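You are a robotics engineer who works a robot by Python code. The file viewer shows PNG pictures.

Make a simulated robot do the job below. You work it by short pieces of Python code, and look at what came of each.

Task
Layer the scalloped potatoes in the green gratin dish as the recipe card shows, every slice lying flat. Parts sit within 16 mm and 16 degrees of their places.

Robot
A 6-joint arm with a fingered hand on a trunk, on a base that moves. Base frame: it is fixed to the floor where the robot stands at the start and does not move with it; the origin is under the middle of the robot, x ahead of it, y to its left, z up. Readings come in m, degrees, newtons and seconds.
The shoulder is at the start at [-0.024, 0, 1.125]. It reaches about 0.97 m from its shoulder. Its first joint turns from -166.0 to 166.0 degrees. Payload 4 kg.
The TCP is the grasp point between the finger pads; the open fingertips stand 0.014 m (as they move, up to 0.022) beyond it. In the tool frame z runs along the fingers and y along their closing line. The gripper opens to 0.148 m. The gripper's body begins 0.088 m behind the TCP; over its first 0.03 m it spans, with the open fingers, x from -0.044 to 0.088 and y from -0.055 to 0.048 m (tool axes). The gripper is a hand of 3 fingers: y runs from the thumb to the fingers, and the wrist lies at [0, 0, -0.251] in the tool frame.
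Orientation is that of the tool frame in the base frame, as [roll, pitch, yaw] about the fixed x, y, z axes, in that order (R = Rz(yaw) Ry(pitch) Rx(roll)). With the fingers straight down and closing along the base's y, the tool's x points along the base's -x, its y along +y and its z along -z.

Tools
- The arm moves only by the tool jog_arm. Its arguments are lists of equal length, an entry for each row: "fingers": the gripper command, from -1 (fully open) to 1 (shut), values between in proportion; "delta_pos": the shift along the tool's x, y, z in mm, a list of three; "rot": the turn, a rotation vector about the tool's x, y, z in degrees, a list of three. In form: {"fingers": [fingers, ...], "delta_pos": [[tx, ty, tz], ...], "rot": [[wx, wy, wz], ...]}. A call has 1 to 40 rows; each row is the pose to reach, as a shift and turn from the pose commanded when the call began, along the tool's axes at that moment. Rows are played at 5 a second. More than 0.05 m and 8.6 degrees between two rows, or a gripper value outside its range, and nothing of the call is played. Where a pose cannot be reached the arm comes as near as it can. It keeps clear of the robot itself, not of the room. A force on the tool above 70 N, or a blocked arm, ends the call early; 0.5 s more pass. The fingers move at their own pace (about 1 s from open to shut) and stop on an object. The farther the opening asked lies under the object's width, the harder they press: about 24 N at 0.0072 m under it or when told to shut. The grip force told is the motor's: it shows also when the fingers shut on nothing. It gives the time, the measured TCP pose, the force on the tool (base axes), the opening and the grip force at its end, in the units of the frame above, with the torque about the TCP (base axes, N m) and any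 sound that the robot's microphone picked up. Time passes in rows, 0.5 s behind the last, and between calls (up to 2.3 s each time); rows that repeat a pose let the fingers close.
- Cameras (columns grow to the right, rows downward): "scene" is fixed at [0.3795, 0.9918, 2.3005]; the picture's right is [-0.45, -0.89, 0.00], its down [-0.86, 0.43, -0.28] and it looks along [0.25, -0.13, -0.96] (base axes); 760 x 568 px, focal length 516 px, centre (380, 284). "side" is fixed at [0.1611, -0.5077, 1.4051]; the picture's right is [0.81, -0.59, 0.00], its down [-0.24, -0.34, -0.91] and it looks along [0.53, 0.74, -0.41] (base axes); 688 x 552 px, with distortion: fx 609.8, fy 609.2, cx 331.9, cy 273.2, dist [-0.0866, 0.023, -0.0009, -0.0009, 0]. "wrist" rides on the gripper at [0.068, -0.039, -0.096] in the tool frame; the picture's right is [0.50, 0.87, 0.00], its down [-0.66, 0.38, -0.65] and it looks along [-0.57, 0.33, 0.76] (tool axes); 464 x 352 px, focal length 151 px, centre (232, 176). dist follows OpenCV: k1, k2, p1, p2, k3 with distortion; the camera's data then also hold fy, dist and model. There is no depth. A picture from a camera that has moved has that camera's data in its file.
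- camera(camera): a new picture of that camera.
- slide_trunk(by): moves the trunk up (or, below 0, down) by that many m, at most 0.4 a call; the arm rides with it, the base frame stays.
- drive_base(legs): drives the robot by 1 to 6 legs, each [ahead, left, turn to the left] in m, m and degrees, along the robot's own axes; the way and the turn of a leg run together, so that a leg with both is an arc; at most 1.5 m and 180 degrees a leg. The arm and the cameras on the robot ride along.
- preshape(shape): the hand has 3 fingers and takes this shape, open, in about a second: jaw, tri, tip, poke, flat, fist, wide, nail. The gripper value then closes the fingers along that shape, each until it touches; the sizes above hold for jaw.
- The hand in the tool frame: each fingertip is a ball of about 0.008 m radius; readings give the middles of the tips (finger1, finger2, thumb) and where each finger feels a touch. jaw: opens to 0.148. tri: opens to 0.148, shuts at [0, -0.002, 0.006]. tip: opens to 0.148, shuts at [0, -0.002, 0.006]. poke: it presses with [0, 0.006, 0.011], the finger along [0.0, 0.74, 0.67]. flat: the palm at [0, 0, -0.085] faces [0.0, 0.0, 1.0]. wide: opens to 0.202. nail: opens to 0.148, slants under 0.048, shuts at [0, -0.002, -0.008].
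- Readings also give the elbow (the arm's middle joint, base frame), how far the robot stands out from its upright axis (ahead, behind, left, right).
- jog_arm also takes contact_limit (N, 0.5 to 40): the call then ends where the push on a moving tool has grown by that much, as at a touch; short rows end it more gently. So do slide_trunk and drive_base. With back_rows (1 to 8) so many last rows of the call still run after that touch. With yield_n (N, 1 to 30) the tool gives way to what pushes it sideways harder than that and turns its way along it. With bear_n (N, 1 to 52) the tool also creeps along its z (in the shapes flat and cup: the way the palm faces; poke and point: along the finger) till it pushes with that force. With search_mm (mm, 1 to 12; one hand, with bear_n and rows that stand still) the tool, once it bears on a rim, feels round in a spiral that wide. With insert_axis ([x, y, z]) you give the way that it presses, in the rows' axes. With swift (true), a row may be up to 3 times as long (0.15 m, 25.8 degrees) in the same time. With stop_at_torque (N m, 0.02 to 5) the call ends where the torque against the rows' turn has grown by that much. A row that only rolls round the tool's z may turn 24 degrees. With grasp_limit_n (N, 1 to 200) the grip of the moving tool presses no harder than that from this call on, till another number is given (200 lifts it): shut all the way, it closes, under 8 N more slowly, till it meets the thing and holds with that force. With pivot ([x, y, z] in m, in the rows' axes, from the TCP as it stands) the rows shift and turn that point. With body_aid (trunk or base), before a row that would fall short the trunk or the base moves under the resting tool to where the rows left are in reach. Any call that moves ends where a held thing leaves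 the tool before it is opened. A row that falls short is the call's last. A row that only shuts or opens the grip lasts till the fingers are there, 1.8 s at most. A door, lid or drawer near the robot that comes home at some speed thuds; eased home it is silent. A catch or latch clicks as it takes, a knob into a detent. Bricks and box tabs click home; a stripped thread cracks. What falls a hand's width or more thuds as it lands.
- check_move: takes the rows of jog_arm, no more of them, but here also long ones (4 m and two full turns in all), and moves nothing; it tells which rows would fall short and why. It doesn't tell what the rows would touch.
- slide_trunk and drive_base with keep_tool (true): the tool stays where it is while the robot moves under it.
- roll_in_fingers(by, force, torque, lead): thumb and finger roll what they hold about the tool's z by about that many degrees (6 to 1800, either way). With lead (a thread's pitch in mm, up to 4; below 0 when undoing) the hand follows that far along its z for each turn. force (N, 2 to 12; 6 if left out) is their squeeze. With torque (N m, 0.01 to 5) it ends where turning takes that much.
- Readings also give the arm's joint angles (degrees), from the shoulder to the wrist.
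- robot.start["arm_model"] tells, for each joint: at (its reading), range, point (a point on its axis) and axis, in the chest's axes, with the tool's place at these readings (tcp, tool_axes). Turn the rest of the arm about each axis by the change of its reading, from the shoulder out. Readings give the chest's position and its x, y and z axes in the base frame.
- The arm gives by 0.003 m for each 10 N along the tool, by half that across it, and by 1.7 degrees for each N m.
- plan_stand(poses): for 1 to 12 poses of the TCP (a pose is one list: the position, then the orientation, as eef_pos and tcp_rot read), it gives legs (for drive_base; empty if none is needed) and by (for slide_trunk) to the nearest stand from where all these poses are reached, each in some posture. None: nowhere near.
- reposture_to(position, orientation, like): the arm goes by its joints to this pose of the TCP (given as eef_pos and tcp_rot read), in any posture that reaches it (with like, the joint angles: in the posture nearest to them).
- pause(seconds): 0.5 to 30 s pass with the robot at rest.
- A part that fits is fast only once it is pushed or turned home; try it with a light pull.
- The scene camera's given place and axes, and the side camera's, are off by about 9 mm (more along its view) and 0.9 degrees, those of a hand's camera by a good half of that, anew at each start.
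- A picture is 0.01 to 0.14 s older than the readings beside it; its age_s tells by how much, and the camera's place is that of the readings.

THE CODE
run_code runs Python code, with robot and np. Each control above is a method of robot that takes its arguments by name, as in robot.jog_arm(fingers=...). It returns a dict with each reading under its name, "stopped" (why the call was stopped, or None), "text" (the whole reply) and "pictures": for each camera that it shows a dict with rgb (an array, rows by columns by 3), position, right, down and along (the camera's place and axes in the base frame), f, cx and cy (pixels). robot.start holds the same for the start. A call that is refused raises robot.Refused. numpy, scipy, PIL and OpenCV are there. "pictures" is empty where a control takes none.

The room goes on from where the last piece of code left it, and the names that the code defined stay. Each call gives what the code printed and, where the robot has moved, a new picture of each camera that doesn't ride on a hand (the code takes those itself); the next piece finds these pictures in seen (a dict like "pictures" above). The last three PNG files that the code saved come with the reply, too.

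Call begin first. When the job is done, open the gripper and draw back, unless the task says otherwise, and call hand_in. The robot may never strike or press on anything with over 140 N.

Request:
begin()

```text
The code runs in /workdir/runs/start0.
clock: 0.0
eef_pos: [0.3157, 0.2865, 1.0701]
tcp_rot: [-179.9, -0.1, -180.0]
contact_force: [0.2, 0.3, 0.4]
wrist_torque: [-0.03, -0.01, -0.02]
width: 0.1477
grip_force: 0.0
shape: jaw
fingertips: [[0.0708, 0.0415, 0.0056], [-0.0708, 0.0415, 0.005], [-0.0001, -0.0818, 0.0059]]
joint angles: [-42.6, 9.3, 0.0, 108.0, -6.1, 57.2, -44.3]
elbow: [0.0937, 0.0643, 1.4798]
trunk travel left (down, up): [-0.275, 0.042]
robot x, y, heading: [0.0021, 0.0016, 0.2]
stands out: [0.398, 0.278, 0.344, 0.26]
chest position: [-0.0546, -0.0004, 1.1289]
chest axes: [[0.9912, 0.0, -0.1322], [0.0, 1.0, 0.0], [0.1322, 0.0, 0.9912]]
at 0 s; pictures: scene, side
```

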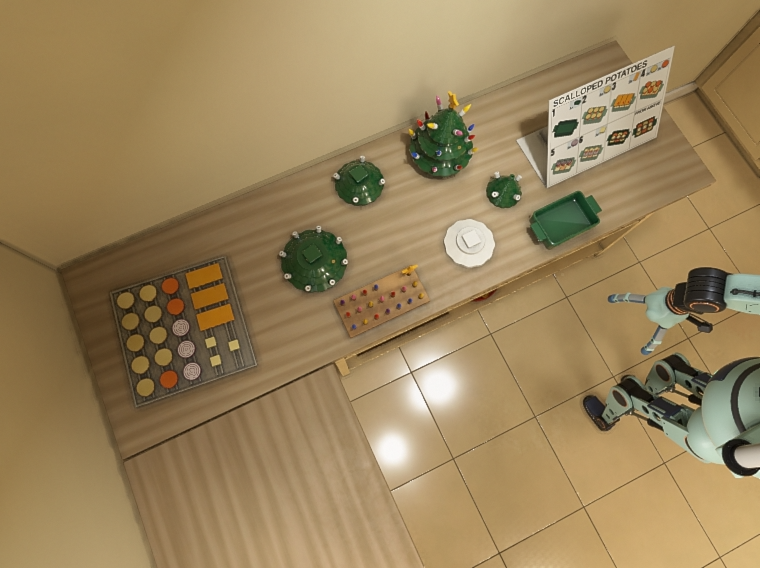

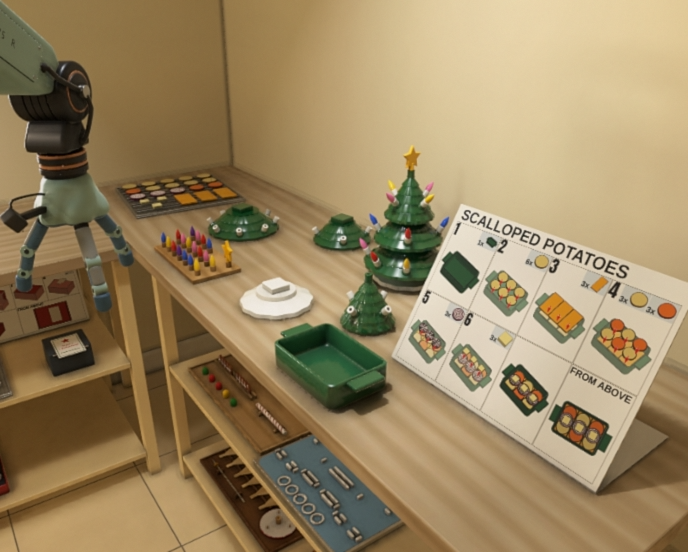

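```python
from PIL import Image
import cv2, json
print(robot.start.keys())
for k,v in robot.start.items():
    if k!='pictures': print(k, v)
P=robot.start['pictures']
for k in P: print(k,{a:b for a,b in P[k].items() if a!='rgb'})
def crop(rgb,box,s,name):
    im=Image.fromarray(np.asarray(rgb)).crop(box); im=im.resize((int(im.width*s),int(im.height*s)),Image.LANCZOS); im.save(name)
crop(P['side']['rgb'],(380,190,688,500),4,'a.png')
crop(P['scene']['rgb'],(500,30,700,260),5,'b.png')
crop(P['scene']['rgb'],(90,240,280,420),6,'c.png')
```

```text
dict_keys(['stopped', 'text', 'clock', 'eef_pos', 'tcp_rot', 'contact_force', 'wrist_torque', 'width', 'grip_force', 'shape', 'fingertips', 'joint angles', 'elbow', 'trunk travel left (down, up)', 'robot x, y, heading', 'stands out', 'chest position', 'chest axes', 'pictures', 'arm_model'])
stopped None
text clock: 0.0
eef_pos: [0.3157, 0.2865, 1.0701]
tcp_rot: [-179.9, -0.1, -180.0]
contact_force: [0.2, 0.3, 0.4]
wrist_torque: [-0.03, -0.01, -0.02]
width: 0.1477
grip_force: 0.0
shape: jaw
fingertips: [[0.0708, 0.0415, 0.0056], [-0.0708, 0.0415, 0.005], [-0.0001, -0.0818, 0.0059]]
joint angles: [-42.6, 9.3, 0.0, 108.0, -6.1, 57.2, -44.3]
elbow: [0.0937, 0.0643, 1.4798]
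trunk travel left (down, up): [-0.275, 0.042]
robot x, y, heading: [0.0021, 0.0016, 0.2]
stands out: [0.398, 0.278, 0.344, 0.26]
chest position: [-0.0546, -0.0004, 1.1289]
chest axes: [[0.9912, 0.0, -0.1322], [0.0, 1.0, 0.0], [0.1322, 0.0, 0.9912]]
clock 0.0
eef_pos [0.3157, 0.2865, 1.0701]
tcp_rot [-179.9, -0.1, -180.0]
contact_force [0.2, 0.3, 0.4]
wrist_torque [-0.03, -0.01, -0.02]
width 0.1477
grip_force 0.0
shape jaw
fingertips [[0.0708, 0.0415, 0.0056], [-0.0708, 0.0415, 0.005], [-0.0001, -0.0818, 0.0059]]
joint angles [-42.6, 9.3, 0.0, 108.0, -6.1, 57.2, -44.3]
elbow [0.0937, 0.0643, 1.4798]
trunk travel left (down, up) [-0.275, 0.042]
robot x, y, heading [0.0021, 0.0016, 0.2]
stands out [0.398, 0.278, 0.344, 0.26]
chest position [-0.0546, -0.0004, 1.1289]
chest axes [[0.9912, 0.0, -0.1322], [0.0, 1.0, 0.0], [0.1322, 0.0, 0.9912]]
arm_model {'at': [-42.61, 9.33, 0.0, 107.95, -6.12, 57.25, -44.32], 'range': [[-164.0, 164.0], [-84.0, 118.0], [0.0, 0.0], [2.0, 147.0], [-164.0, 164.0], [-115.0, 115.0], [-172.0, 172.0]], 'point': [[0.03, 0.0, -0.1675], [0.03, 0.0, 0.0], [0.0434, 0.0123, 0.1108], [0.1023, 0.0665, 0.3633], [0.1875, 0.1448, 0.3464], [0.3412, 0.2862, 0.2387], [0.3505, 0.2862, 0.1693]], 'axis': [[0.0, 0.0, -1.0], [-0.677, 0.736, 0.0], [0.0, 0.0, 0.0], [-0.677, 0.736, 0.0], [0.6542, 0.6017, -0.4583], [-0.7091, 0.6987, -0.0947], [0.1325, 0.0001, -0.9912]], 'slides': [False, False, False, False, False, False, False], 'tcp': [0.3744, 0.2862, -0.0098], 'tool_axes': [[-0.9912, 0.0001, -0.1325], [0.0001, 1.0, 0.0001], [0.1325, 0.0001, -0.9912]]}
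scene {'position': array([0.3795, 0.9918, 2.3005]), 'right': array([-0.4503, -0.8929,  0.    ]), 'down': array([-0.8571,  0.4322, -0.2804]), 'along': array([ 0.2504, -0.1263, -0.9599]), 'f': 515.7, 'cx': 380.0, 'cy': 284.0, 'age_s': 0.072}
wrist {'position': array([0.2482, 0.2473, 1.1662]), 'right': array([-5.005e-01,  8.657e-01,  1.000e-04]), 'down': array([0.6556, 0.379 , 0.6531]), 'along': array([ 0.5654,  0.327 , -0.7573]), 'f': 150.7, 'cx': 232.0, 'cy': 176.0, 'age_s': 0.022}
side {'position': array([ 0.1611, -0.5077,  1.4051]), 'right': array([ 0.8095, -0.5871,  0.    ]), 'down': array([-0.243 , -0.3351, -0.9103]), 'along': array([ 0.5345,  0.7369, -0.4139]), 'f': 609.8, 'cx': 331.9, 'cy': 273.2, 'fy': 609.2, 'dist': array([-0.0866,  0.023 , -0.0009, -0.0009,  0.    ]), 'model': 'radial', 'age_s': 0.071}
at 0 s; pictures: a.png, b.png, c.png
```

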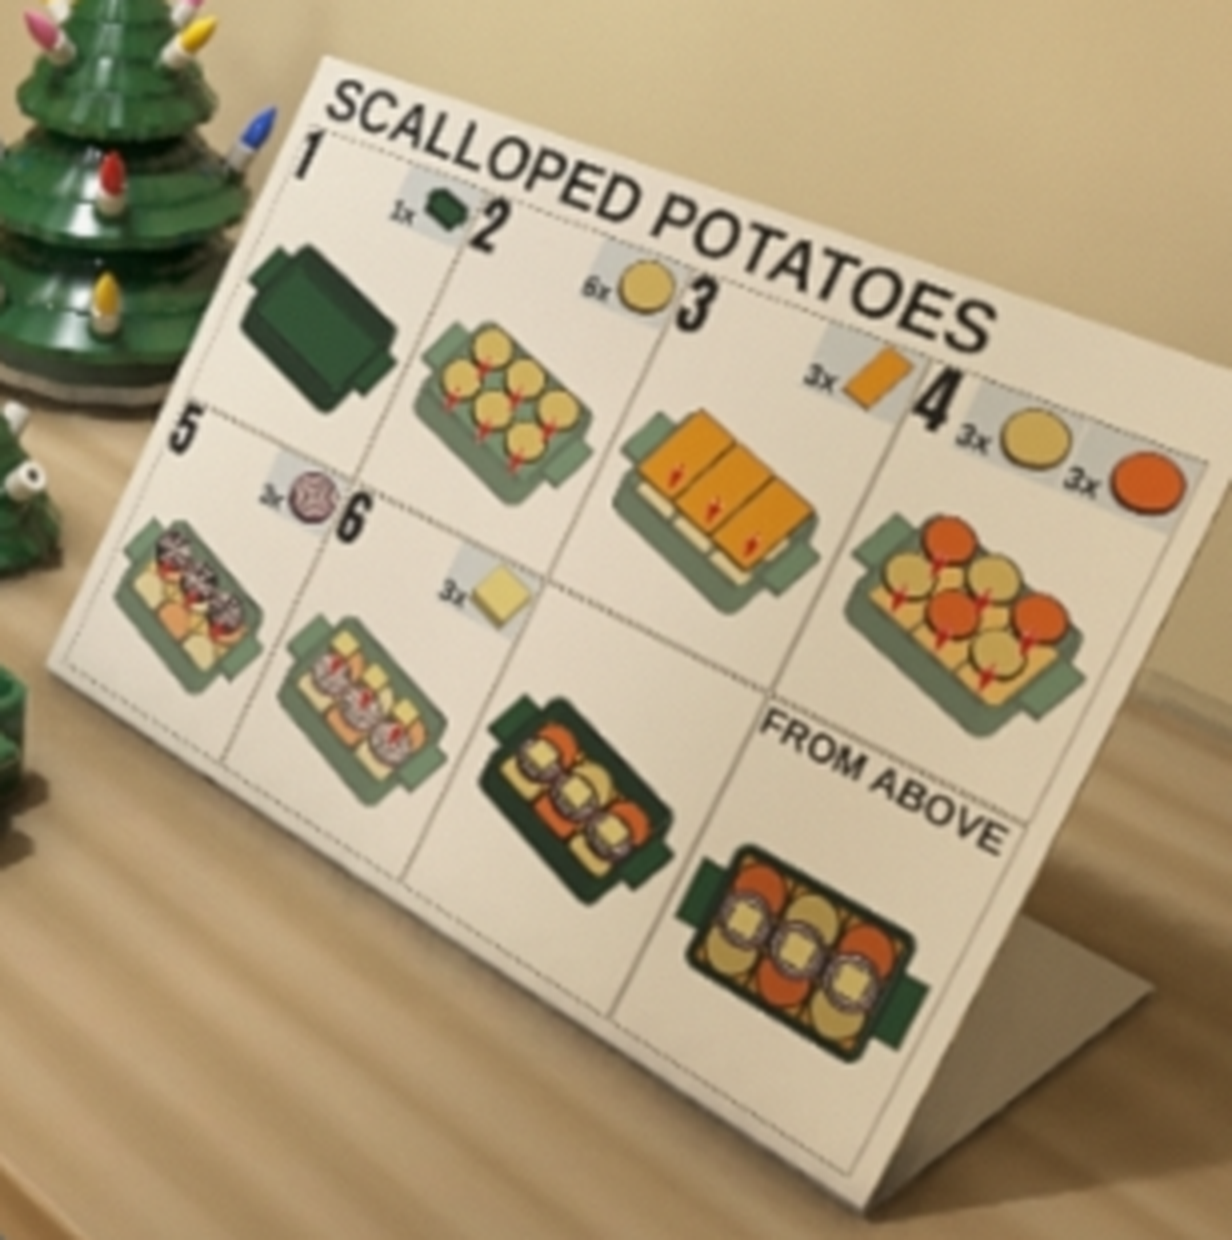

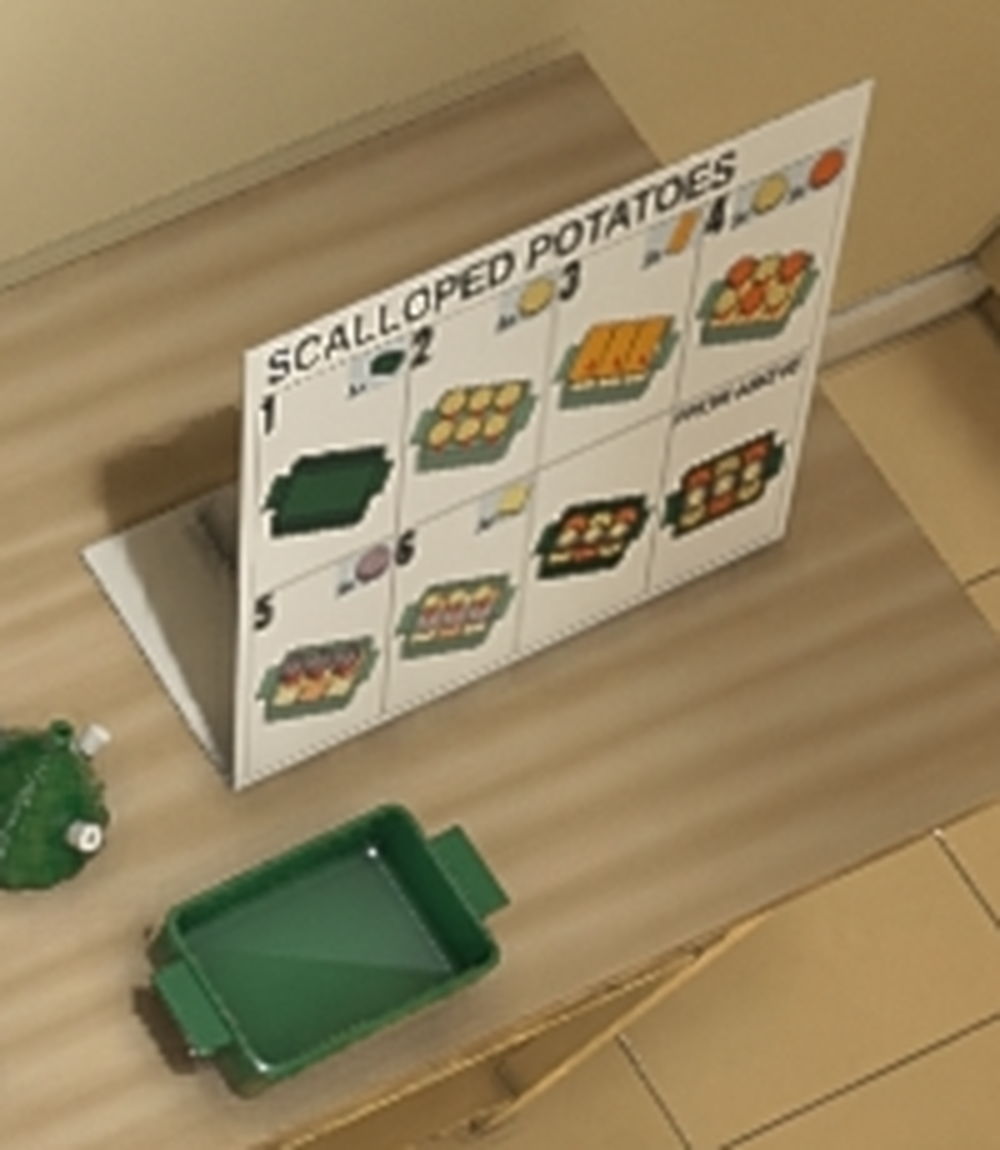

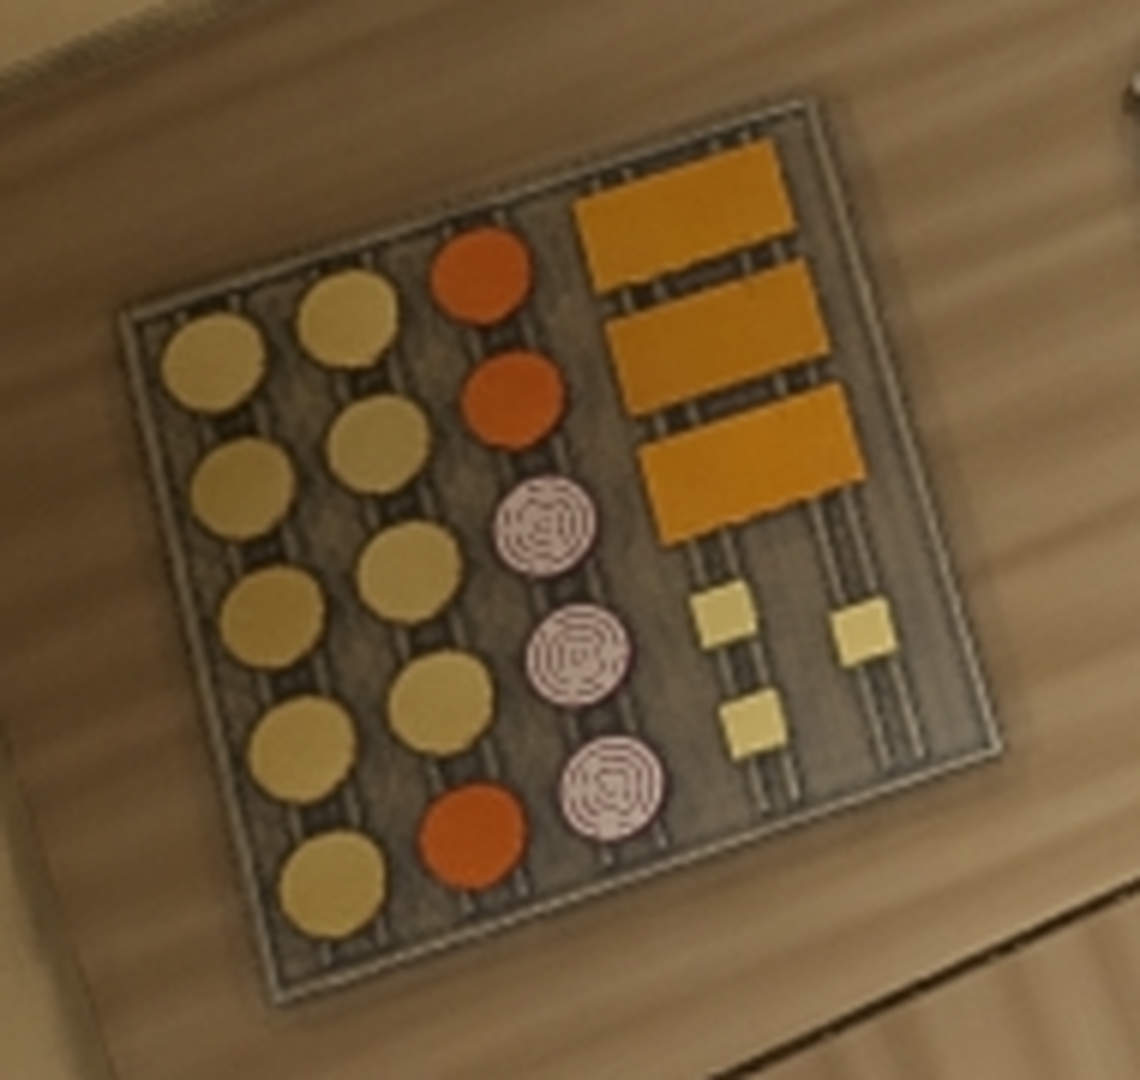

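```python
def ray(c,u,v):
    if 'dist' in c:
        K=np.array([[c['f'],0,c['cx']],[0,c.get('fy',c['f']),c['cy']],[0,0,1]])
        p=cv2.undistortPoints(np.array([[[u,v]]],float),K,np.array(c['dist']))[0,0]
        x,y=p
    else:
        x=(u-c['cx'])/c['f']; y=(v-c['cy'])/c['f']
    d=x*np.array(c['right'])+y*np.array(c['down'])+np.array(c['along'])
    return np.array(c['position']),d/np.linalg.norm(d)
def onz(c,u,v,z):
    o,d=ray(c,u,v); return o+d*(z-o[2])/d[2]
def tri(obs):
    A=np.zeros((3,3));b=np.zeros(3)
    rs=[ray(*o) for o in obs]
    for o,d in rs:
        M=np.eye(3)-np.outer(d,d);A+=M;b+=M@o
    p=np.linalg.solve(A,b)
    return p,[float(np.linalg.norm(np.cross(p-o,d))) for o,d in rs]
def proj(c,p):
    q=np.asarray(p,float)-c['position']; x=q@c['right']/(q@c['along']); y=q@c['down']/(q@c['along'])
    if 'dist' in c:
        k1,k2,p1,p2,k3=c['dist']; r2=x*x+y*y; s=1+k1*r2+k2*r2*r2+k3*r2**3
        x,y=x*s+2*p1*x*y+p2*(r2+2*x*x), y*s+p1*(r2+2*y*y)+2*p2*x*y
    return np.stack([c['cx']+c['f']*x,c['cy']+c.get('fy',c['f'])*y],-1)
np.set_printoptions(precision=4,suppress=True)
S,D=P['scene'],P['side']
print('card BL',tri([(S,547,187.5),(D,392,357)]))
print('card BR',tri([(S,657,138),(D,596,493)]))
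print('card TL',tri([(S,549,100),(D,461,204)]))
print('star',tri([(S,453,99),(D,412,157)]))
print('white',tri([(S,471,238),(D,275,285)]))
crop(D['rgb'],(260,300,410,430),7,'a.png')
crop(D['rgb'],(90,150,290,290),6,'b.png')
Image.fromarray(P['wrist']['rgb']).resize((928,704)).save('c.png')
```

```text
card BL (array([0.8057, 0.1845, 0.8158]), [0.007720011241680847, 0.007720011241680692])
card BR (array([ 0.7994, -0.2332,  0.8145]), [0.004607048595060417, 0.004607048595060484])
card TL (array([0.9525, 0.1843, 1.0784]), [0.008266141819772085, 0.008266141819771993])
star (array([1.061 , 0.4284, 1.0993]), [0.009106178232199138, 0.009106178232198938])
white (array([0.7528, 0.4973, 0.8544]), [0.009660174046283056, 0.00966017404628309])
at 0 s; pictures: a.png, b.png, c.png
```

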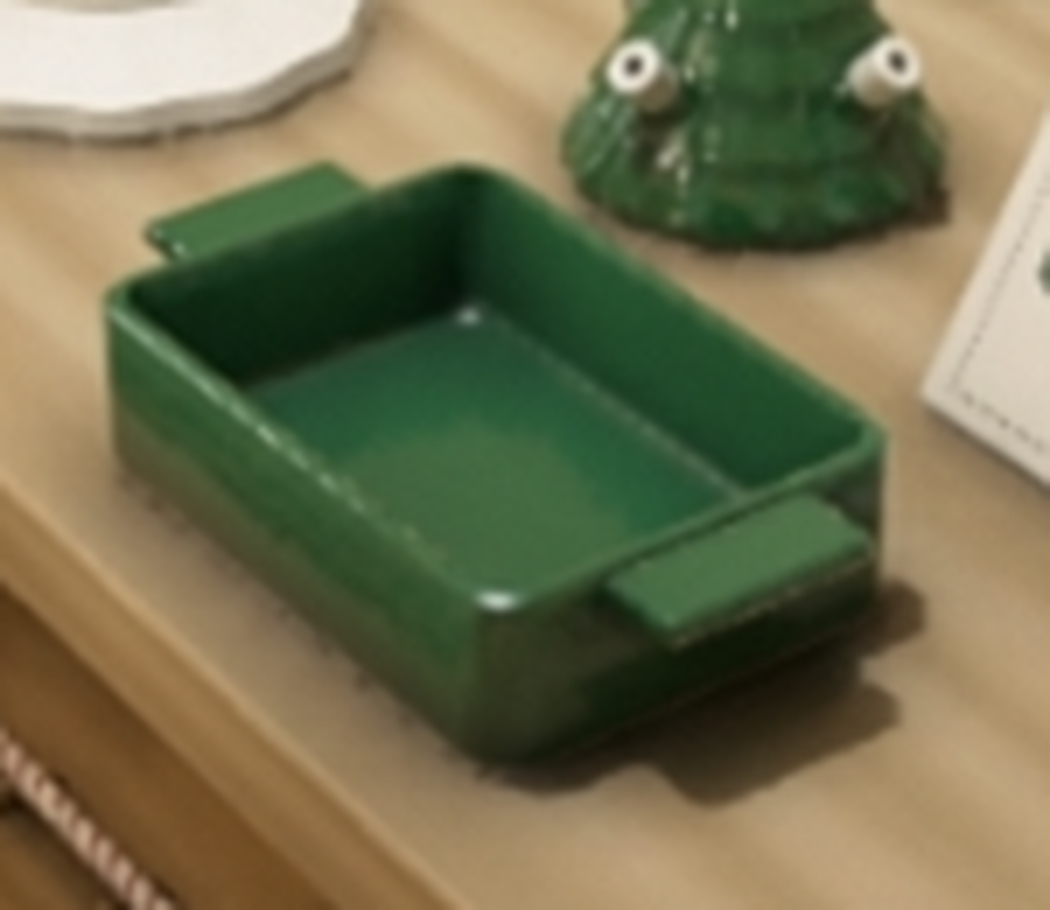

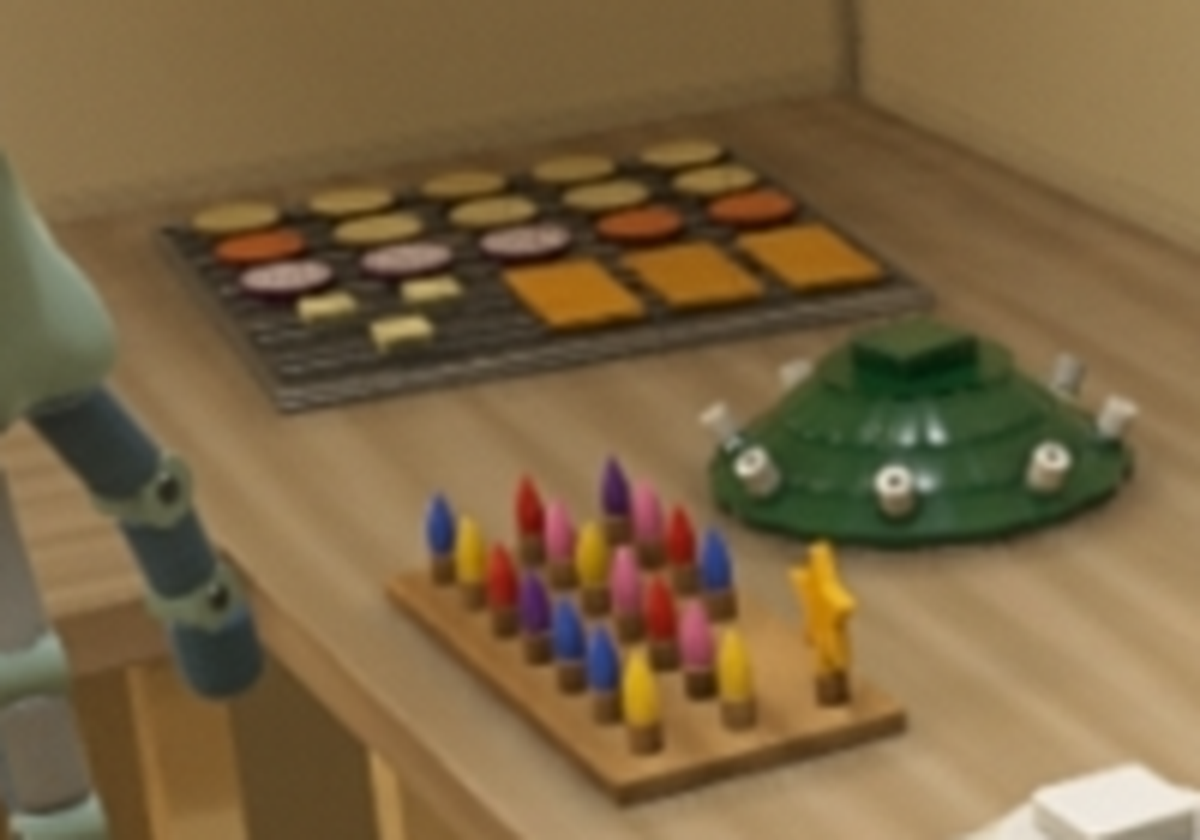

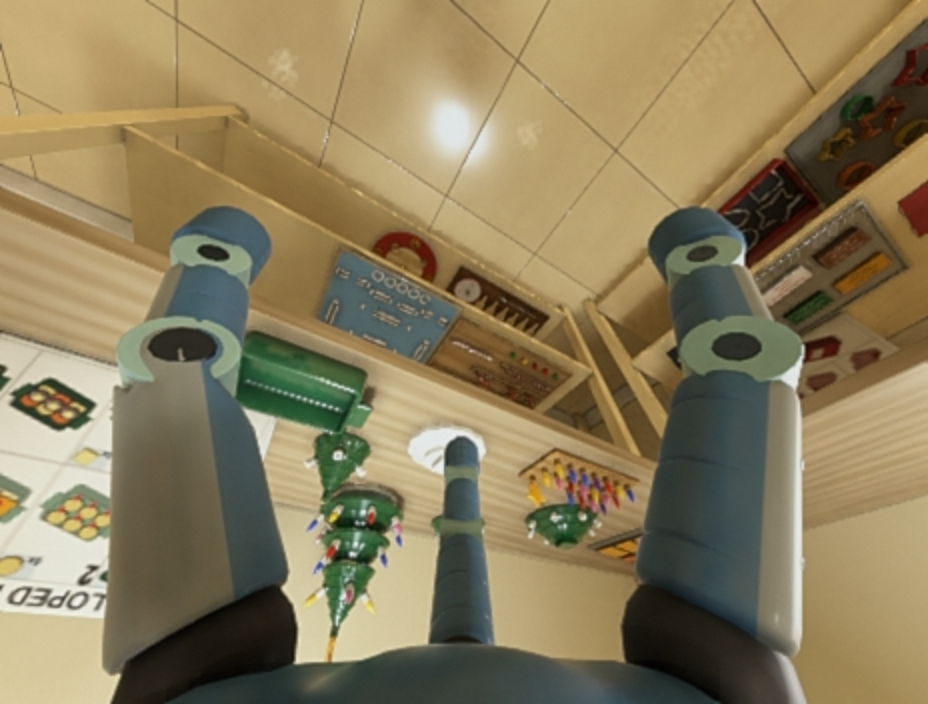

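```python
z=0.815
pts={'counter front R':(715,181),'counter back R':(615,39),'back L':(59,268),'junction':(335,362),'junction L':(125,460),'side counter front end':(421,566),
'rack BL':(110,292),'rack BR':(226,257),'rack FR':(257,365),'rack FL':(136,407),'dish':(565,221),'bulbs':(382,301),'tier':(314,260),'tier2':(359,183),'tree':(441,152),'tip':(504,190),'white':(469,243),'front mid':(500,281)}
for k,(u,v) in pts.items(): print(k,onz(S,u,v,z))
print(tri([(S,136,407),(D,90+160/6,150+230/6)]),tri([(S,257,365),(D,90+283/6,150+408/6)]),tri([(S,226,257),(D,90+932/6,150+295/6)]))
# top-down map
def ortho(c,z,x0,x1,y0,y1,res,rgb=None):
    # picture: up = +x, left = +y
    xs=np.arange(x1,x0,-res); ys=np.arange(y1,y0,-res)
    X,Y=np.meshgrid(xs,ys,indexing='ij')
    pp=np.stack([X,Y,np.full_like(X,z)],-1)
    uv=proj(c,pp).astype(np.float32)
    return cv2.remap(np.asarray(c['rgb'] if rgb is None else rgb),uv[...,0],uv[...,1],cv2.INTER_CUBIC)
im=ortho(S,z,-0.3,1.4,-0.5,2.0,0.002).copy()
for x in np.arange(-0.2,1.4,0.2):
    v=int((1.4-x)/0.002); cv2.line(im,(0,v),(im.shape[1],v),(255,255,255),1); cv2.putText(im,'%.1f'%x,(2,v-2),0,0.5,(0,0,255),1)
for y in np.arange(-0.4,2.0,0.2):
    u=int((2.0-y)/0.002); cv2.line(im,(u,0),(u,im.shape[0]),(255,255,255),1); cv2.putText(im,'%.1f'%y,(u+2,14),0,0.5,(0,0,255),1)
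Image.fromarray(im).save('a.png')
```

```text
counter front R [ 0.5916 -0.3109  0.815 ]
counter back R [ 1.1924 -0.3353  0.815 ]
back L [1.2498 1.6416 0.815 ]
junction [0.6167 1.017  0.815 ]
junction L [0.6336 1.643  0.815 ]
side counter front end [0.0404 1.0439 0.815 ]
rack BL [1.108  1.5278 0.815 ]
rack BR [1.0549 1.1768 0.815 ]
rack FR [0.7097 1.2205 0.815 ]
rack FL [0.7543 1.5694 0.815 ]
dish [0.6901 0.1903 0.815 ]
bulbs [0.7173 0.8147 0.815 ]
tier [0.9253 0.9414 0.815 ]
tier2 [1.0962 0.7052 0.815 ]
tree [1.0762 0.4189 0.815 ]
tip [0.8672 0.3056 0.815 ]
white [0.7611 0.4931 0.815 ]
front mid [0.613 0.47  0.815]
(array([0.7518, 1.5733, 0.807 ]), [0.004500607655405955, 0.00450060765540564]) (array([0.7042, 1.2232, 0.8072]), [0.007284186768113724, 0.007284186768113708]) (array([1.048 , 1.1791, 0.8134]), [0.007347814343029699, 0.007347814343029865])
at 0 s; pictures: a.png
```

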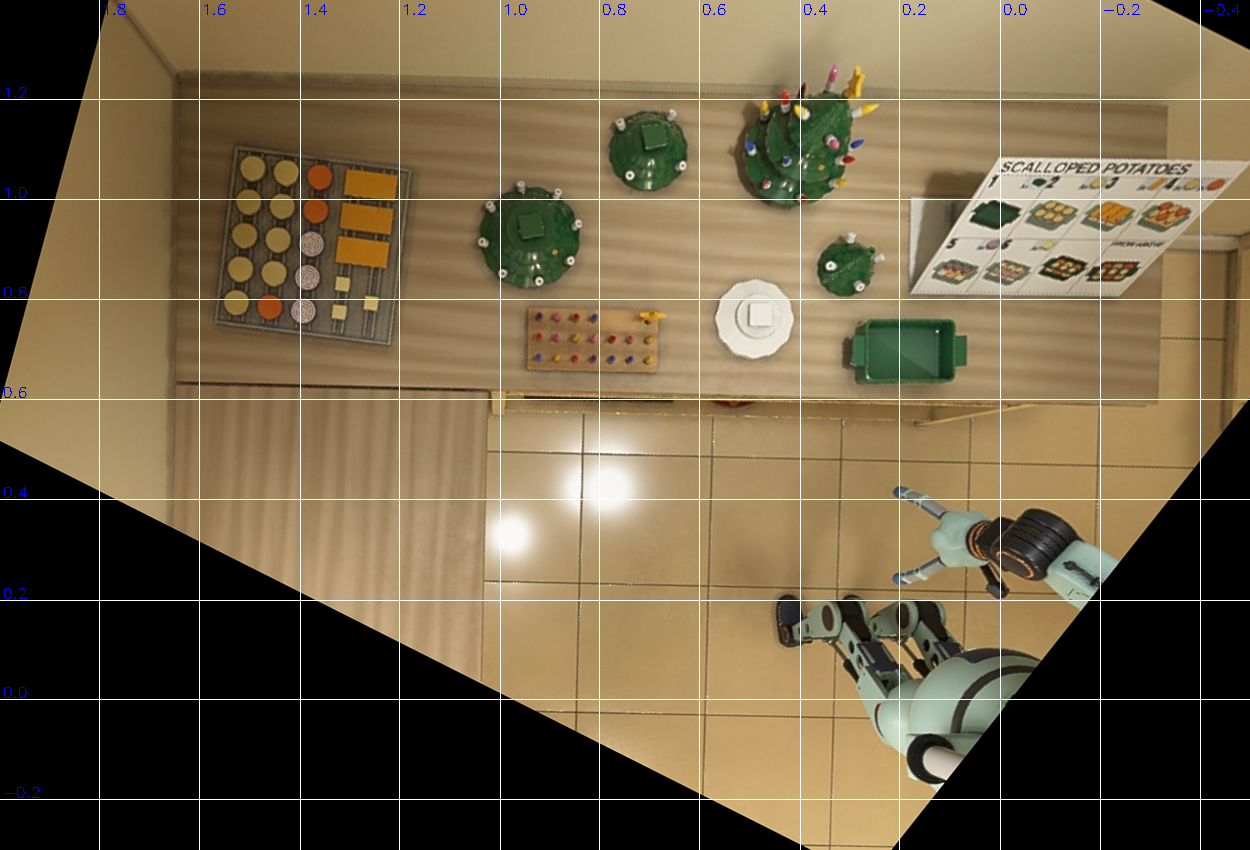

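```python
for p in ([1.06,1.49,0.83],[0.79,1.52,0.83],[1.03,1.26,0.83],[0.79,1.26,0.83],[0.69,0.19,0.83]):
    try:
        r=robot.plan_stand(poses=[p+[180,0,180]])
        print(p,r['text'])
    except Exception as e: print(p,e)
```

```text
[1.06, 1.49, 0.83] legs: None
by: None
[0.79, 1.52, 0.83] legs: None
by: None
[1.03, 1.26, 0.83] legs: None
by: None
[0.79, 1.26, 0.83] legs: None
by: None
[0.69, 0.19, 0.83] legs: [[0.15, 0.075, 0.0]]
by: 0.0
at 0 s; pictures: scene, side
```

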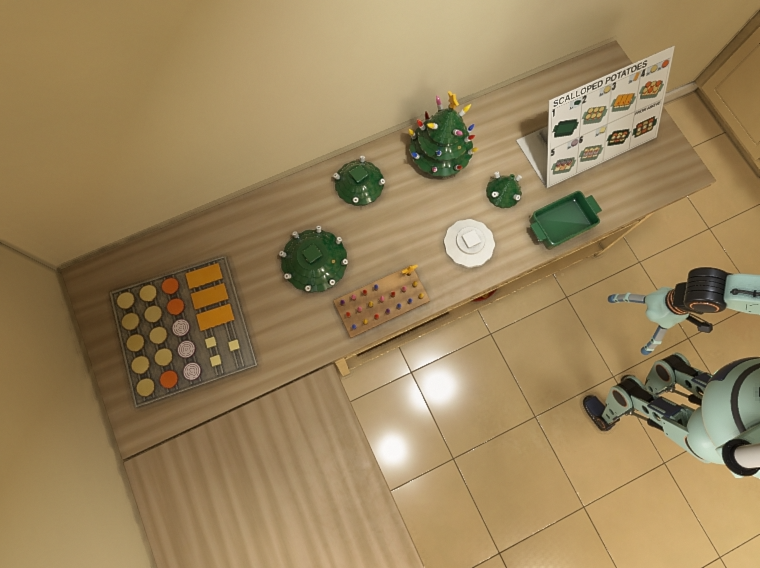

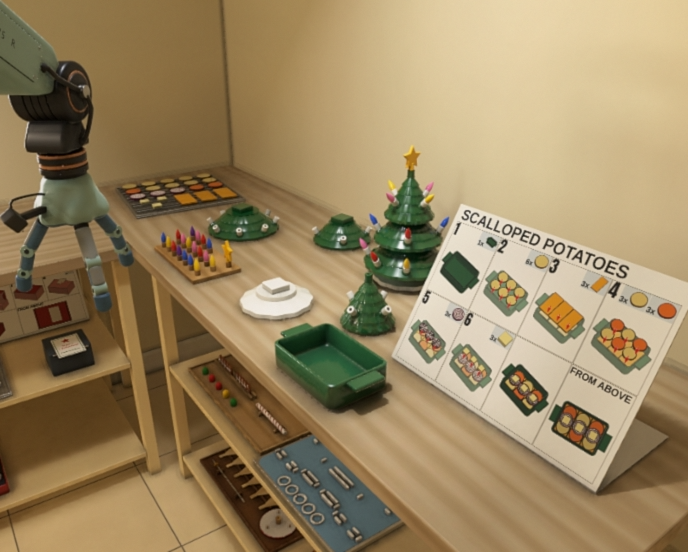

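```python
def show(r,keys=('clock','stopped','eef_pos','tcp_rot','contact_force','width','grip_force','joint angles','elbow','trunk travel left (down, up)','robot x, y, heading','stands out','chest position','chest axes')):
    print({k:(np.round(r[k],4).tolist() if isinstance(r.get(k),(list,np.ndarray)) else r.get(k)) for k in keys if k in r})
for by in (-0.09,-0.09,-0.09):
    r=robot.slide_trunk(by=by); show(r)
print(r['text'])
```

```text
{'clock': 1.7, 'stopped': None, 'eef_pos': [0.316, 0.2861, 0.9811], 'tcp_rot': [-179.9, -0.3, 180.0], 'contact_force': [0.0, -0.9, 1.6], 'width': 0.1477, 'grip_force': 0.1, 'joint angles': [-42.5, 8.5, 0.0, 105.7, -8.2, 58.5, -43.7], 'elbow': [0.0935, 0.0613, 1.3802], 'trunk travel left (down, up)': [-0.185, 0.132], 'robot x, y, heading': [0.0022, 0.0016, 0.2], 'stands out': [0.398, 0.311, 0.344, 0.26], 'chest position': [-0.0679, -0.0005, 1.0405], 'chest axes': [[0.9829, 0.0, -0.184], [0.0, 1.0, 0.0], [0.184, 0.0, 0.9829]]}
{'clock': 3.3, 'stopped': None, 'eef_pos': [0.3154, 0.285, 0.8899], 'tcp_rot': [180.0, -0.2, 180.0], 'contact_force': [0.0, 0.5, -0.2], 'width': 0.1477, 'grip_force': 0.0, 'joint angles': [-44.0, 6.2, 0.0, 106.6, -10.0, 58.7, -41.4], 'elbow': [0.1032, 0.052, 1.2896], 'trunk travel left (down, up)': [-0.095, 0.222], 'robot x, y, heading': [0.0021, 0.0016, 0.2], 'stands out': [0.398, 0.317, 0.344, 0.26], 'chest position': [-0.0602, -0.0003, 0.9521], 'chest axes': [[0.976, 0.0, -0.2179], [0.0, 1.0, 0.0], [0.2179, 0.0, 0.976]]}
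{'clock': 5.0, 'stopped': None, 'eef_pos': [0.3154, 0.2861, 0.7999], 'tcp_rot': [-179.9, -0.3, 180.0], 'contact_force': [-0.9, -0.1, -0.1], 'width': 0.1477, 'grip_force': 0.0, 'joint angles': [-46.5, 3.6, 0.0, 109.5, -11.8, 57.9, -38.0], 'elbow': [0.1175, 0.0447, 1.2041], 'trunk travel left (down, up)': [-0.005, 0.312], 'robot x, y, heading': [0.0021, 0.0016, 0.2], 'stands out': [0.398, 0.308, 0.344, 0.26], 'chest position': [-0.0419, 0.0002, 0.8626], 'chest axes': [[0.97, 0.0, -0.243], [0.0, 1.0, 0.0], [0.243, 0.0, 0.97]]}
clock: 5.0
eef_pos: [0.3154, 0.2861, 0.7999]
tcp_rot: [-179.9, -0.3, 180.0]
contact_force: [-0.9, -0.1, -0.1]
wrist_torque: [0.02, 0.0, 0.01]
width: 0.1477
grip_force: 0.0
shape: jaw
fingertips: [[0.0708, 0.0415, 0.0056], [-0.0708, 0.0415, 0.005], [-0.0001, -0.0818, 0.0059]]
joint angles: [-46.5, 3.6, 0.0, 109.5, -11.8, 57.9, -38.0]
elbow: [0.1175, 0.0447, 1.2041]
trunk travel left (down, up): [-0.005, 0.312]
robot x, y, heading: [0.0021, 0.0016, 0.2]
stands out: [0.398, 0.308, 0.344, 0.26]
chest position: [-0.0419, 0.0002, 0.8626]
chest axes: [[0.97, 0.0, -0.243], [0.0, 1.0, 0.0], [0.243, 0.0, 0.97]]
at 5 s; pictures: scene, side
```

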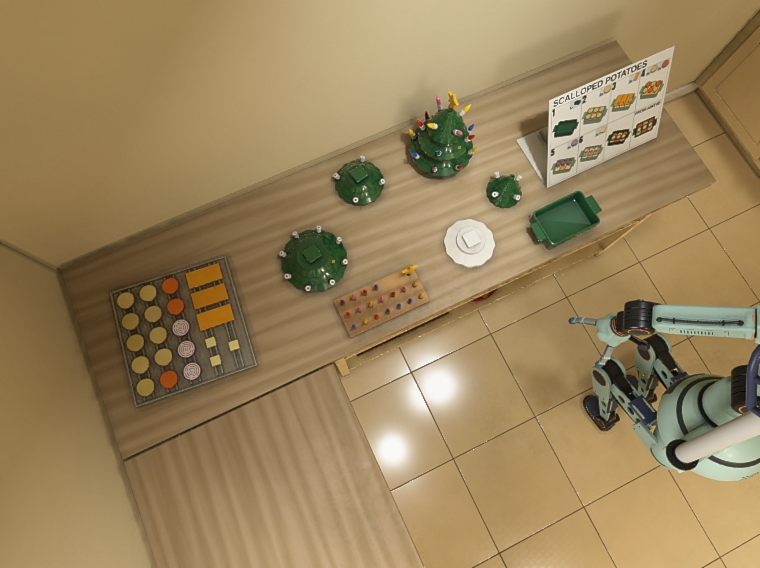

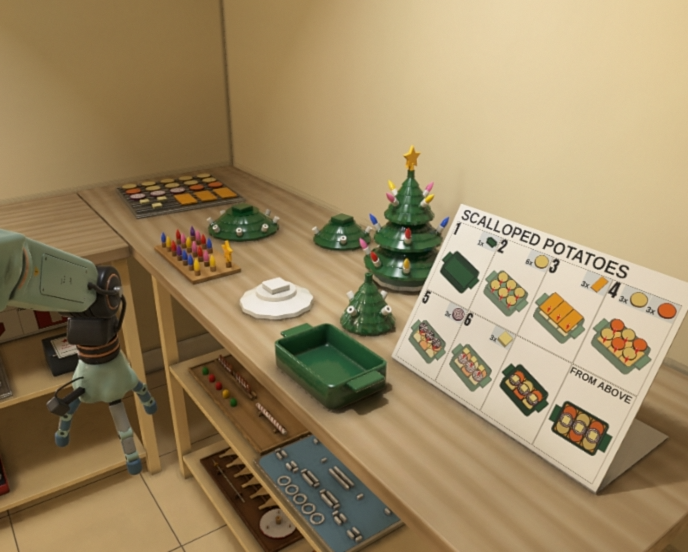

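```python
from scipy.spatial.transform import Rotation as Rot, Slerp
ST={}
def upd(r):
    for k,v in r.items():
        if k!='pictures': ST[k]=v
    return r
def pose():
    return np.array(ST['eef_pos'],float),Rot.from_euler('xyz',ST['tcp_rot'],degrees=True)
def brief(r,extra=()):
    show(r,('clock','stopped','eef_pos','tcp_rot','contact_force','width','grip_force')+tuple(extra))
r=upd(robot.slide_trunk(by=0.27)); show(r)
r=upd(robot.drive_base(legs=[[0.0,0.45,0]])); show(r)
r=upd(robot.drive_base(legs=[[0.0,0.0,45]])); show(r)
for p in ([1.06,1.49,0.83],[0.79,1.52,0.83],[1.03,1.26,0.83],[0.92,1.38,0.83],[0.79,1.26,0.83],[0.69,0.19,0.83]):
    r=robot.plan_stand(poses=[p+[180,0,-135]])
    print(p,r['text'])
```

```text
{'clock': 8.9, 'stopped': None, 'eef_pos': [0.3151, 0.2867, 1.0694], 'tcp_rot': [-179.7, 0.2, -179.9], 'contact_force': [-0.3, -0.4, -0.4], 'width': 0.1477, 'grip_force': 0.1, 'joint angles': [-42.8, 9.2, 0.0, 107.6, -6.6, 57.6, -44.0], 'elbow': [0.0952, 0.0652, 1.4726], 'trunk travel left (down, up)': [-0.275, 0.042], 'robot x, y, heading': [0.0019, 0.0016, 0.2], 'stands out': [0.398, 0.28, 0.345, 0.26], 'chest position': [-0.0553, 0.001, 1.1271], 'chest axes': [[0.9909, 0.0001, -0.1345], [-0.0001, 1.0, 0.0], [0.1345, 0.0, 0.9909]]}
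{'clock': 13.2, 'stopped': None, 'eef_pos': [0.3131, 0.7429, 1.07], 'tcp_rot': [-179.7, 0.1, -179.8], 'contact_force': [-0.5, 0.6, 0.6], 'width': 0.1477, 'grip_force': 0.2, 'joint angles': [-42.8, 9.1, 0.0, 107.6, -6.6, 57.7, -43.9], 'elbow': [0.0938, 0.5217, 1.4732], 'trunk travel left (down, up)': [-0.273, 0.044], 'robot x, y, heading': [0.003, 0.4538, 0.2], 'stands out': [0.398, 0.28, 0.346, 0.26], 'chest position': [-0.0552, 0.4535, 1.1267], 'chest axes': [[0.9909, 0.0045, -0.1348], [-0.0046, 1.0, -0.0005], [0.1348, 0.0011, 0.9909]]}
{'clock': 15.6, 'stopped': None, 'eef_pos': [0.0117, 0.8805, 1.0716], 'tcp_rot': [-179.7, 0.2, -134.0], 'contact_force': [0.1, -0.4, -0.4], 'width': 0.1477, 'grip_force': 0.1, 'joint angles': [-42.9, 9.1, 0.0, 107.6, -6.7, 57.8, -43.9], 'elbow': [0.0176, 0.5666, 1.4714], 'trunk travel left (down, up)': [-0.273, 0.044], 'robot x, y, heading': [0.0002, 0.4514, 46.0], 'stands out': [0.398, 0.28, 0.346, 0.26], 'chest position': [-0.0391, 0.4134, 1.127], 'chest axes': [[0.6887, 0.7125, -0.1346], [-0.719, 0.695, 0.0001], [0.0937, 0.0967, 0.9909]]}
[1.06, 1.49, 0.83] legs: None
by: None
[0.79, 1.52, 0.83] legs: None
by: None
[1.03, 1.26, 0.83] legs: None
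by: None
[0.92, 1.38, 0.83] legs: None
by: None
[0.79, 1.26, 0.83] legs: [[0.45, 0.0, 0.0], [0.0, 0.0, 90.0]]
by: 0.0
[0.69, 0.19, 0.83] legs: [[0.075, -0.15, 0.0]]
by: 0.0
at 16 s; pictures: scene, side
```

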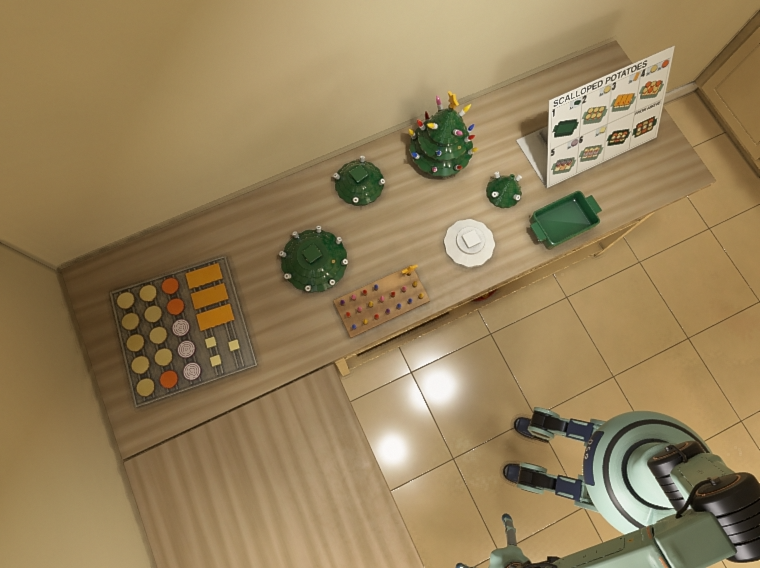

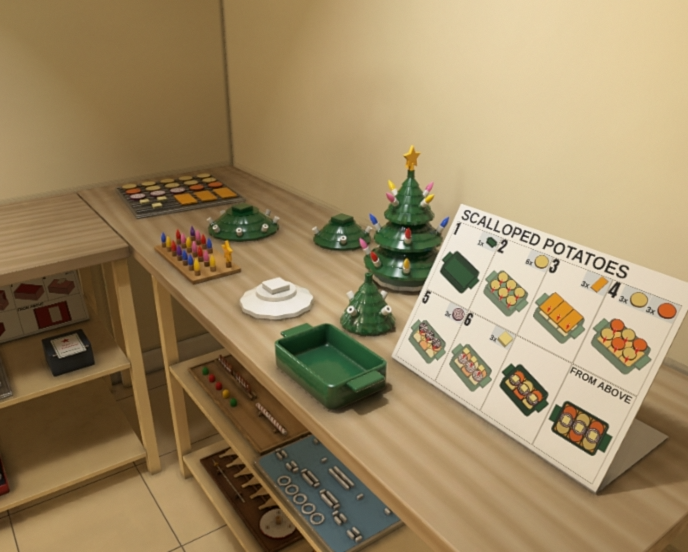

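```python
AM=robot.start['arm_model']
q0=np.array(AM['at']);PT=np.array(AM['point']);AX=np.array(AM['axis']);RNG=np.array(AM['range'])
print(np.array(AM['tool_axes']))
def fk_chest(q):
    R=np.eye(3);t=np.zeros(3);pts=[]
    for i in range(7):
        pts.append(R@PT[i]+t)
        if np.linalg.norm(AX[i])<0.5: continue
        Ri=Rot.from_rotvec(AX[i]/np.linalg.norm(AX[i])*np.radians(q[i]-q0[i])).as_matrix()
        t=R@(PT[i]-Ri@PT[i])+t; R=R@Ri
    return R@np.array(AM['tcp'])+t,R@np.array(AM['tool_axes']).T,np.array(pts)
def fk(q,cp=None,ca=None):
    cp=np.array(ST['chest position'] if cp is None else cp);C=np.array(ST['chest axes'] if ca is None else ca).T
    p,R,pts=fk_chest(q);return cp+C@p,C@R,cp+pts@C.T
upd(robot.pause(seconds=0.5))
p,R,pts=fk(ST['joint angles']);print(p,Rot.from_matrix(R).as_euler('xyz',degrees=True),ST['eef_pos'],ST['tcp_rot']);print(pts)
for j4 in (2,5,10,15,20,30):
    p,R,pts=fk_chest([0,80,0,j4,0,0,0]);print(j4,np.linalg.norm(pts[5]-pts[1]),pts[5],p)
def rows_to(p,R,step=0.04,astep=7.0,n=None,frm=None):
    p0,R0=pose() if frm is None else frm
    d=R0.inv().apply(np.asarray(p)-p0); w=(R0.inv()*R).as_rotvec(degrees=True)
    if n is None: n=max(1,int(np.ceil(max(np.linalg.norm(d)/step,np.linalg.norm(w)/astep))))
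    return [(d*1000*(i+1)/n).tolist() for i in range(n)],[(w*(i+1)/n).tolist() for i in range(n)]
def down(yaw): return Rot.from_euler('xyz',[180,0,yaw],degrees=True)
dp,rt=rows_to([0.28,0.73,1.12],down(-134))
print(robot.check_move(fingers=[-1]*len(dp),delta_pos=dp,rot=rt)['text'])
```

```text
[[-0.9912  0.0001 -0.1325]
 [ 0.0001  1.      0.0001]
 [ 0.1325  0.0001 -0.9912]]
[0.0132 0.8793 1.0706] [-179.8178    0.2709 -134.0015] [0.0121, 0.8807, 1.0715] [-179.8, 0.1, -134.0]
[[-0.0341  0.4188  0.957 ]
 [-0.0184  0.4351  1.123 ]
 [-0.0077  0.4634  1.2311]
 [ 0.0174  0.5666  1.4738]
 [ 0.018   0.6803  1.4467]
 [ 0.0118  0.879   1.3213]
 [ 0.0122  0.8791  1.2513]]
2 0.7212107023500043 [ 0.7423 -0.0001  0.1133] [ 0.9905 -0.      0.1482]
5 0.7226261336563354 [ 0.7463 -0.0001  0.0956] [ 0.996  -0.      0.1174]
10 0.7238860403534346 [ 0.7509 -0.0001  0.0656] [ 1.0016 -0.      0.0656]
15 0.7237701546666074 [ 0.7529 -0.0001  0.0353] [ 1.0027 -0.      0.0135]
20 0.7222786982326735 [ 0.7523 -0.0001  0.005 ] [ 0.9992 -0.     -0.0385]
30 0.7151831090427896 [ 0.7431 -0.0001 -0.0549] [ 0.9787 -0.     -0.1406]
every row is in reach
fingertips at the last pose, as now bent (base frame): [[0.202, 0.706, 1.113], [0.3, 0.809, 1.113], [0.339, 0.672, 1.113]]
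at 16 s; pictures: scene, side
```

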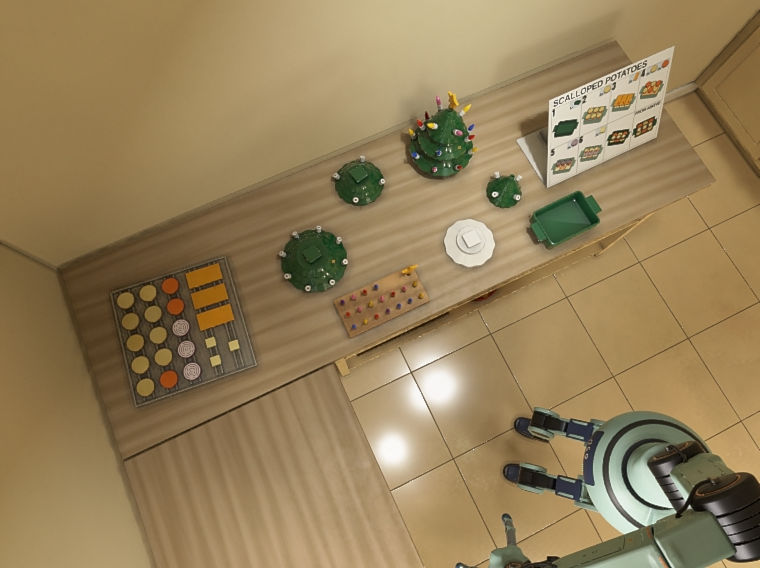

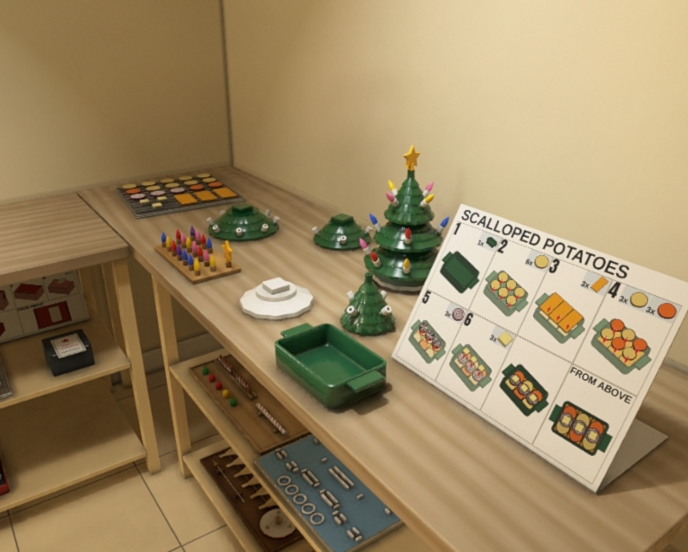

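```python
GR=[-1.0]
def move(p,R=None,g=None,step=0.04,astep=7.0,hold=0,n=None,**kw):
    if R is None: R=pose()[1]
    if g is None: g=GR[0]
    GR[0]=g
    p0,R0=pose()
    dp,rt=rows_to(p,R,step,astep,n)
    if len(dp)+hold>40:
        f=0.5
        move(p0+(np.asarray(p)-p0)*f,R0*Rot.from_rotvec((R0.inv()*R).as_rotvec()*f),g,step,astep,0,**kw)
        if ST['stopped']: return ST
        return move(p,R,g,step,astep,hold,**kw)
    dp+= [dp[-1]]*hold; rt+=[rt[-1]]*hold
    r=upd(robot.jog_arm(fingers=[g]*len(dp),delta_pos=dp,rot=rt,**kw))
    if r['stopped']: print('STOPPED:',r['stopped'])
    return r
def goto_base(x,y,h,**kw):
    bx,by,bh=ST['robot x, y, heading']; a=np.radians(bh)
    dx,dy=x-bx,y-by
    leg=[dx*np.cos(a)+dy*np.sin(a),-dx*np.sin(a)+dy*np.cos(a),0]
    dh=(h-bh+180)%360-180
    legs=[]
    if np.hypot(dx,dy)>0.003: legs.append([float(v) for v in leg])
    if abs(dh)>1: legs.append([0,0,float(dh)])
    return upd(robot.drive_base(legs=legs,**kw))
r=move([0.28,0.73,1.12],down(-134)); show(r)
r=goto_base(0.25,0.68,46); show(r)
for p in ([1.06,1.49,0.83],[0.79,1.52,0.83],[1.03,1.26,0.83],[0.92,1.38,0.83],[0.79,1.40,0.83],[0.79,1.26,0.83],[0.69,0.19,0.83]):
    r=robot.plan_stand(poses=[p+[180,0,-135]])
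    print(p,r['text'])
w=robot.camera(camera='wrist')['pictures']['wrist']
Image.fromarray(w['rgb']).resize((928,704)).save('c.png')
```

```text
{'clock': 18.2, 'stopped': None, 'eef_pos': [0.2804, 0.7271, 1.1203], 'tcp_rot': [-179.9, 0.2, -134.0], 'contact_force': [-0.3, -0.9, 0.1], 'width': 0.1477, 'grip_force': 0.0, 'joint angles': [1.8, 0.1, 0.0, 108.2, 0.1, 63.8, -91.9], 'elbow': [0.0408, 0.5, 1.4865], 'trunk travel left (down, up)': [-0.273, 0.044], 'robot x, y, heading': [0.0002, 0.4514, 45.9], 'stands out': [0.474, 0.28, 0.343, 0.26], 'chest position': [-0.0394, 0.4138, 1.127], 'chest axes': [[0.689, 0.7121, -0.1347], [-0.7187, 0.6954, -0.0002], [0.0935, 0.0969, 0.9909]]}
{'clock': 20.6, 'stopped': None, 'eef_pos': [0.5321, 0.9579, 1.12], 'tcp_rot': [-179.8, 0.3, -134.2], 'contact_force': [-0.2, 0.3, 0.2], 'width': 0.1477, 'grip_force': 0.0, 'joint angles': [1.7, 0.0, 0.0, 108.2, 0.0, 63.8, -91.7], 'elbow': [0.2966, 0.7305, 1.4856], 'trunk travel left (down, up)': [-0.272, 0.044], 'robot x, y, heading': [0.2527, 0.6861, 46.2], 'stands out': [0.473, 0.281, 0.342, 0.26], 'chest position': [0.2123, 0.6449, 1.1262], 'chest axes': [[0.6902, 0.7111, -0.1337], [-0.7176, 0.6965, -0.0001], [0.093, 0.096, 0.991]]}
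[1.06, 1.49, 0.83] legs: None
by: None
[0.79, 1.52, 0.83] legs: None
by: None
[1.03, 1.26, 0.83] legs: None
by: None
[0.92, 1.38, 0.83] legs: None
by: None
[0.79, 1.4, 0.83] legs: None
by: None
[0.79, 1.26, 0.83] legs: None
by: None
[0.69, 0.19, 0.83] legs: [[0.0, -0.075, 0.0]]
by: 0.0
at 21 s; pictures: scene, side, c.png
```

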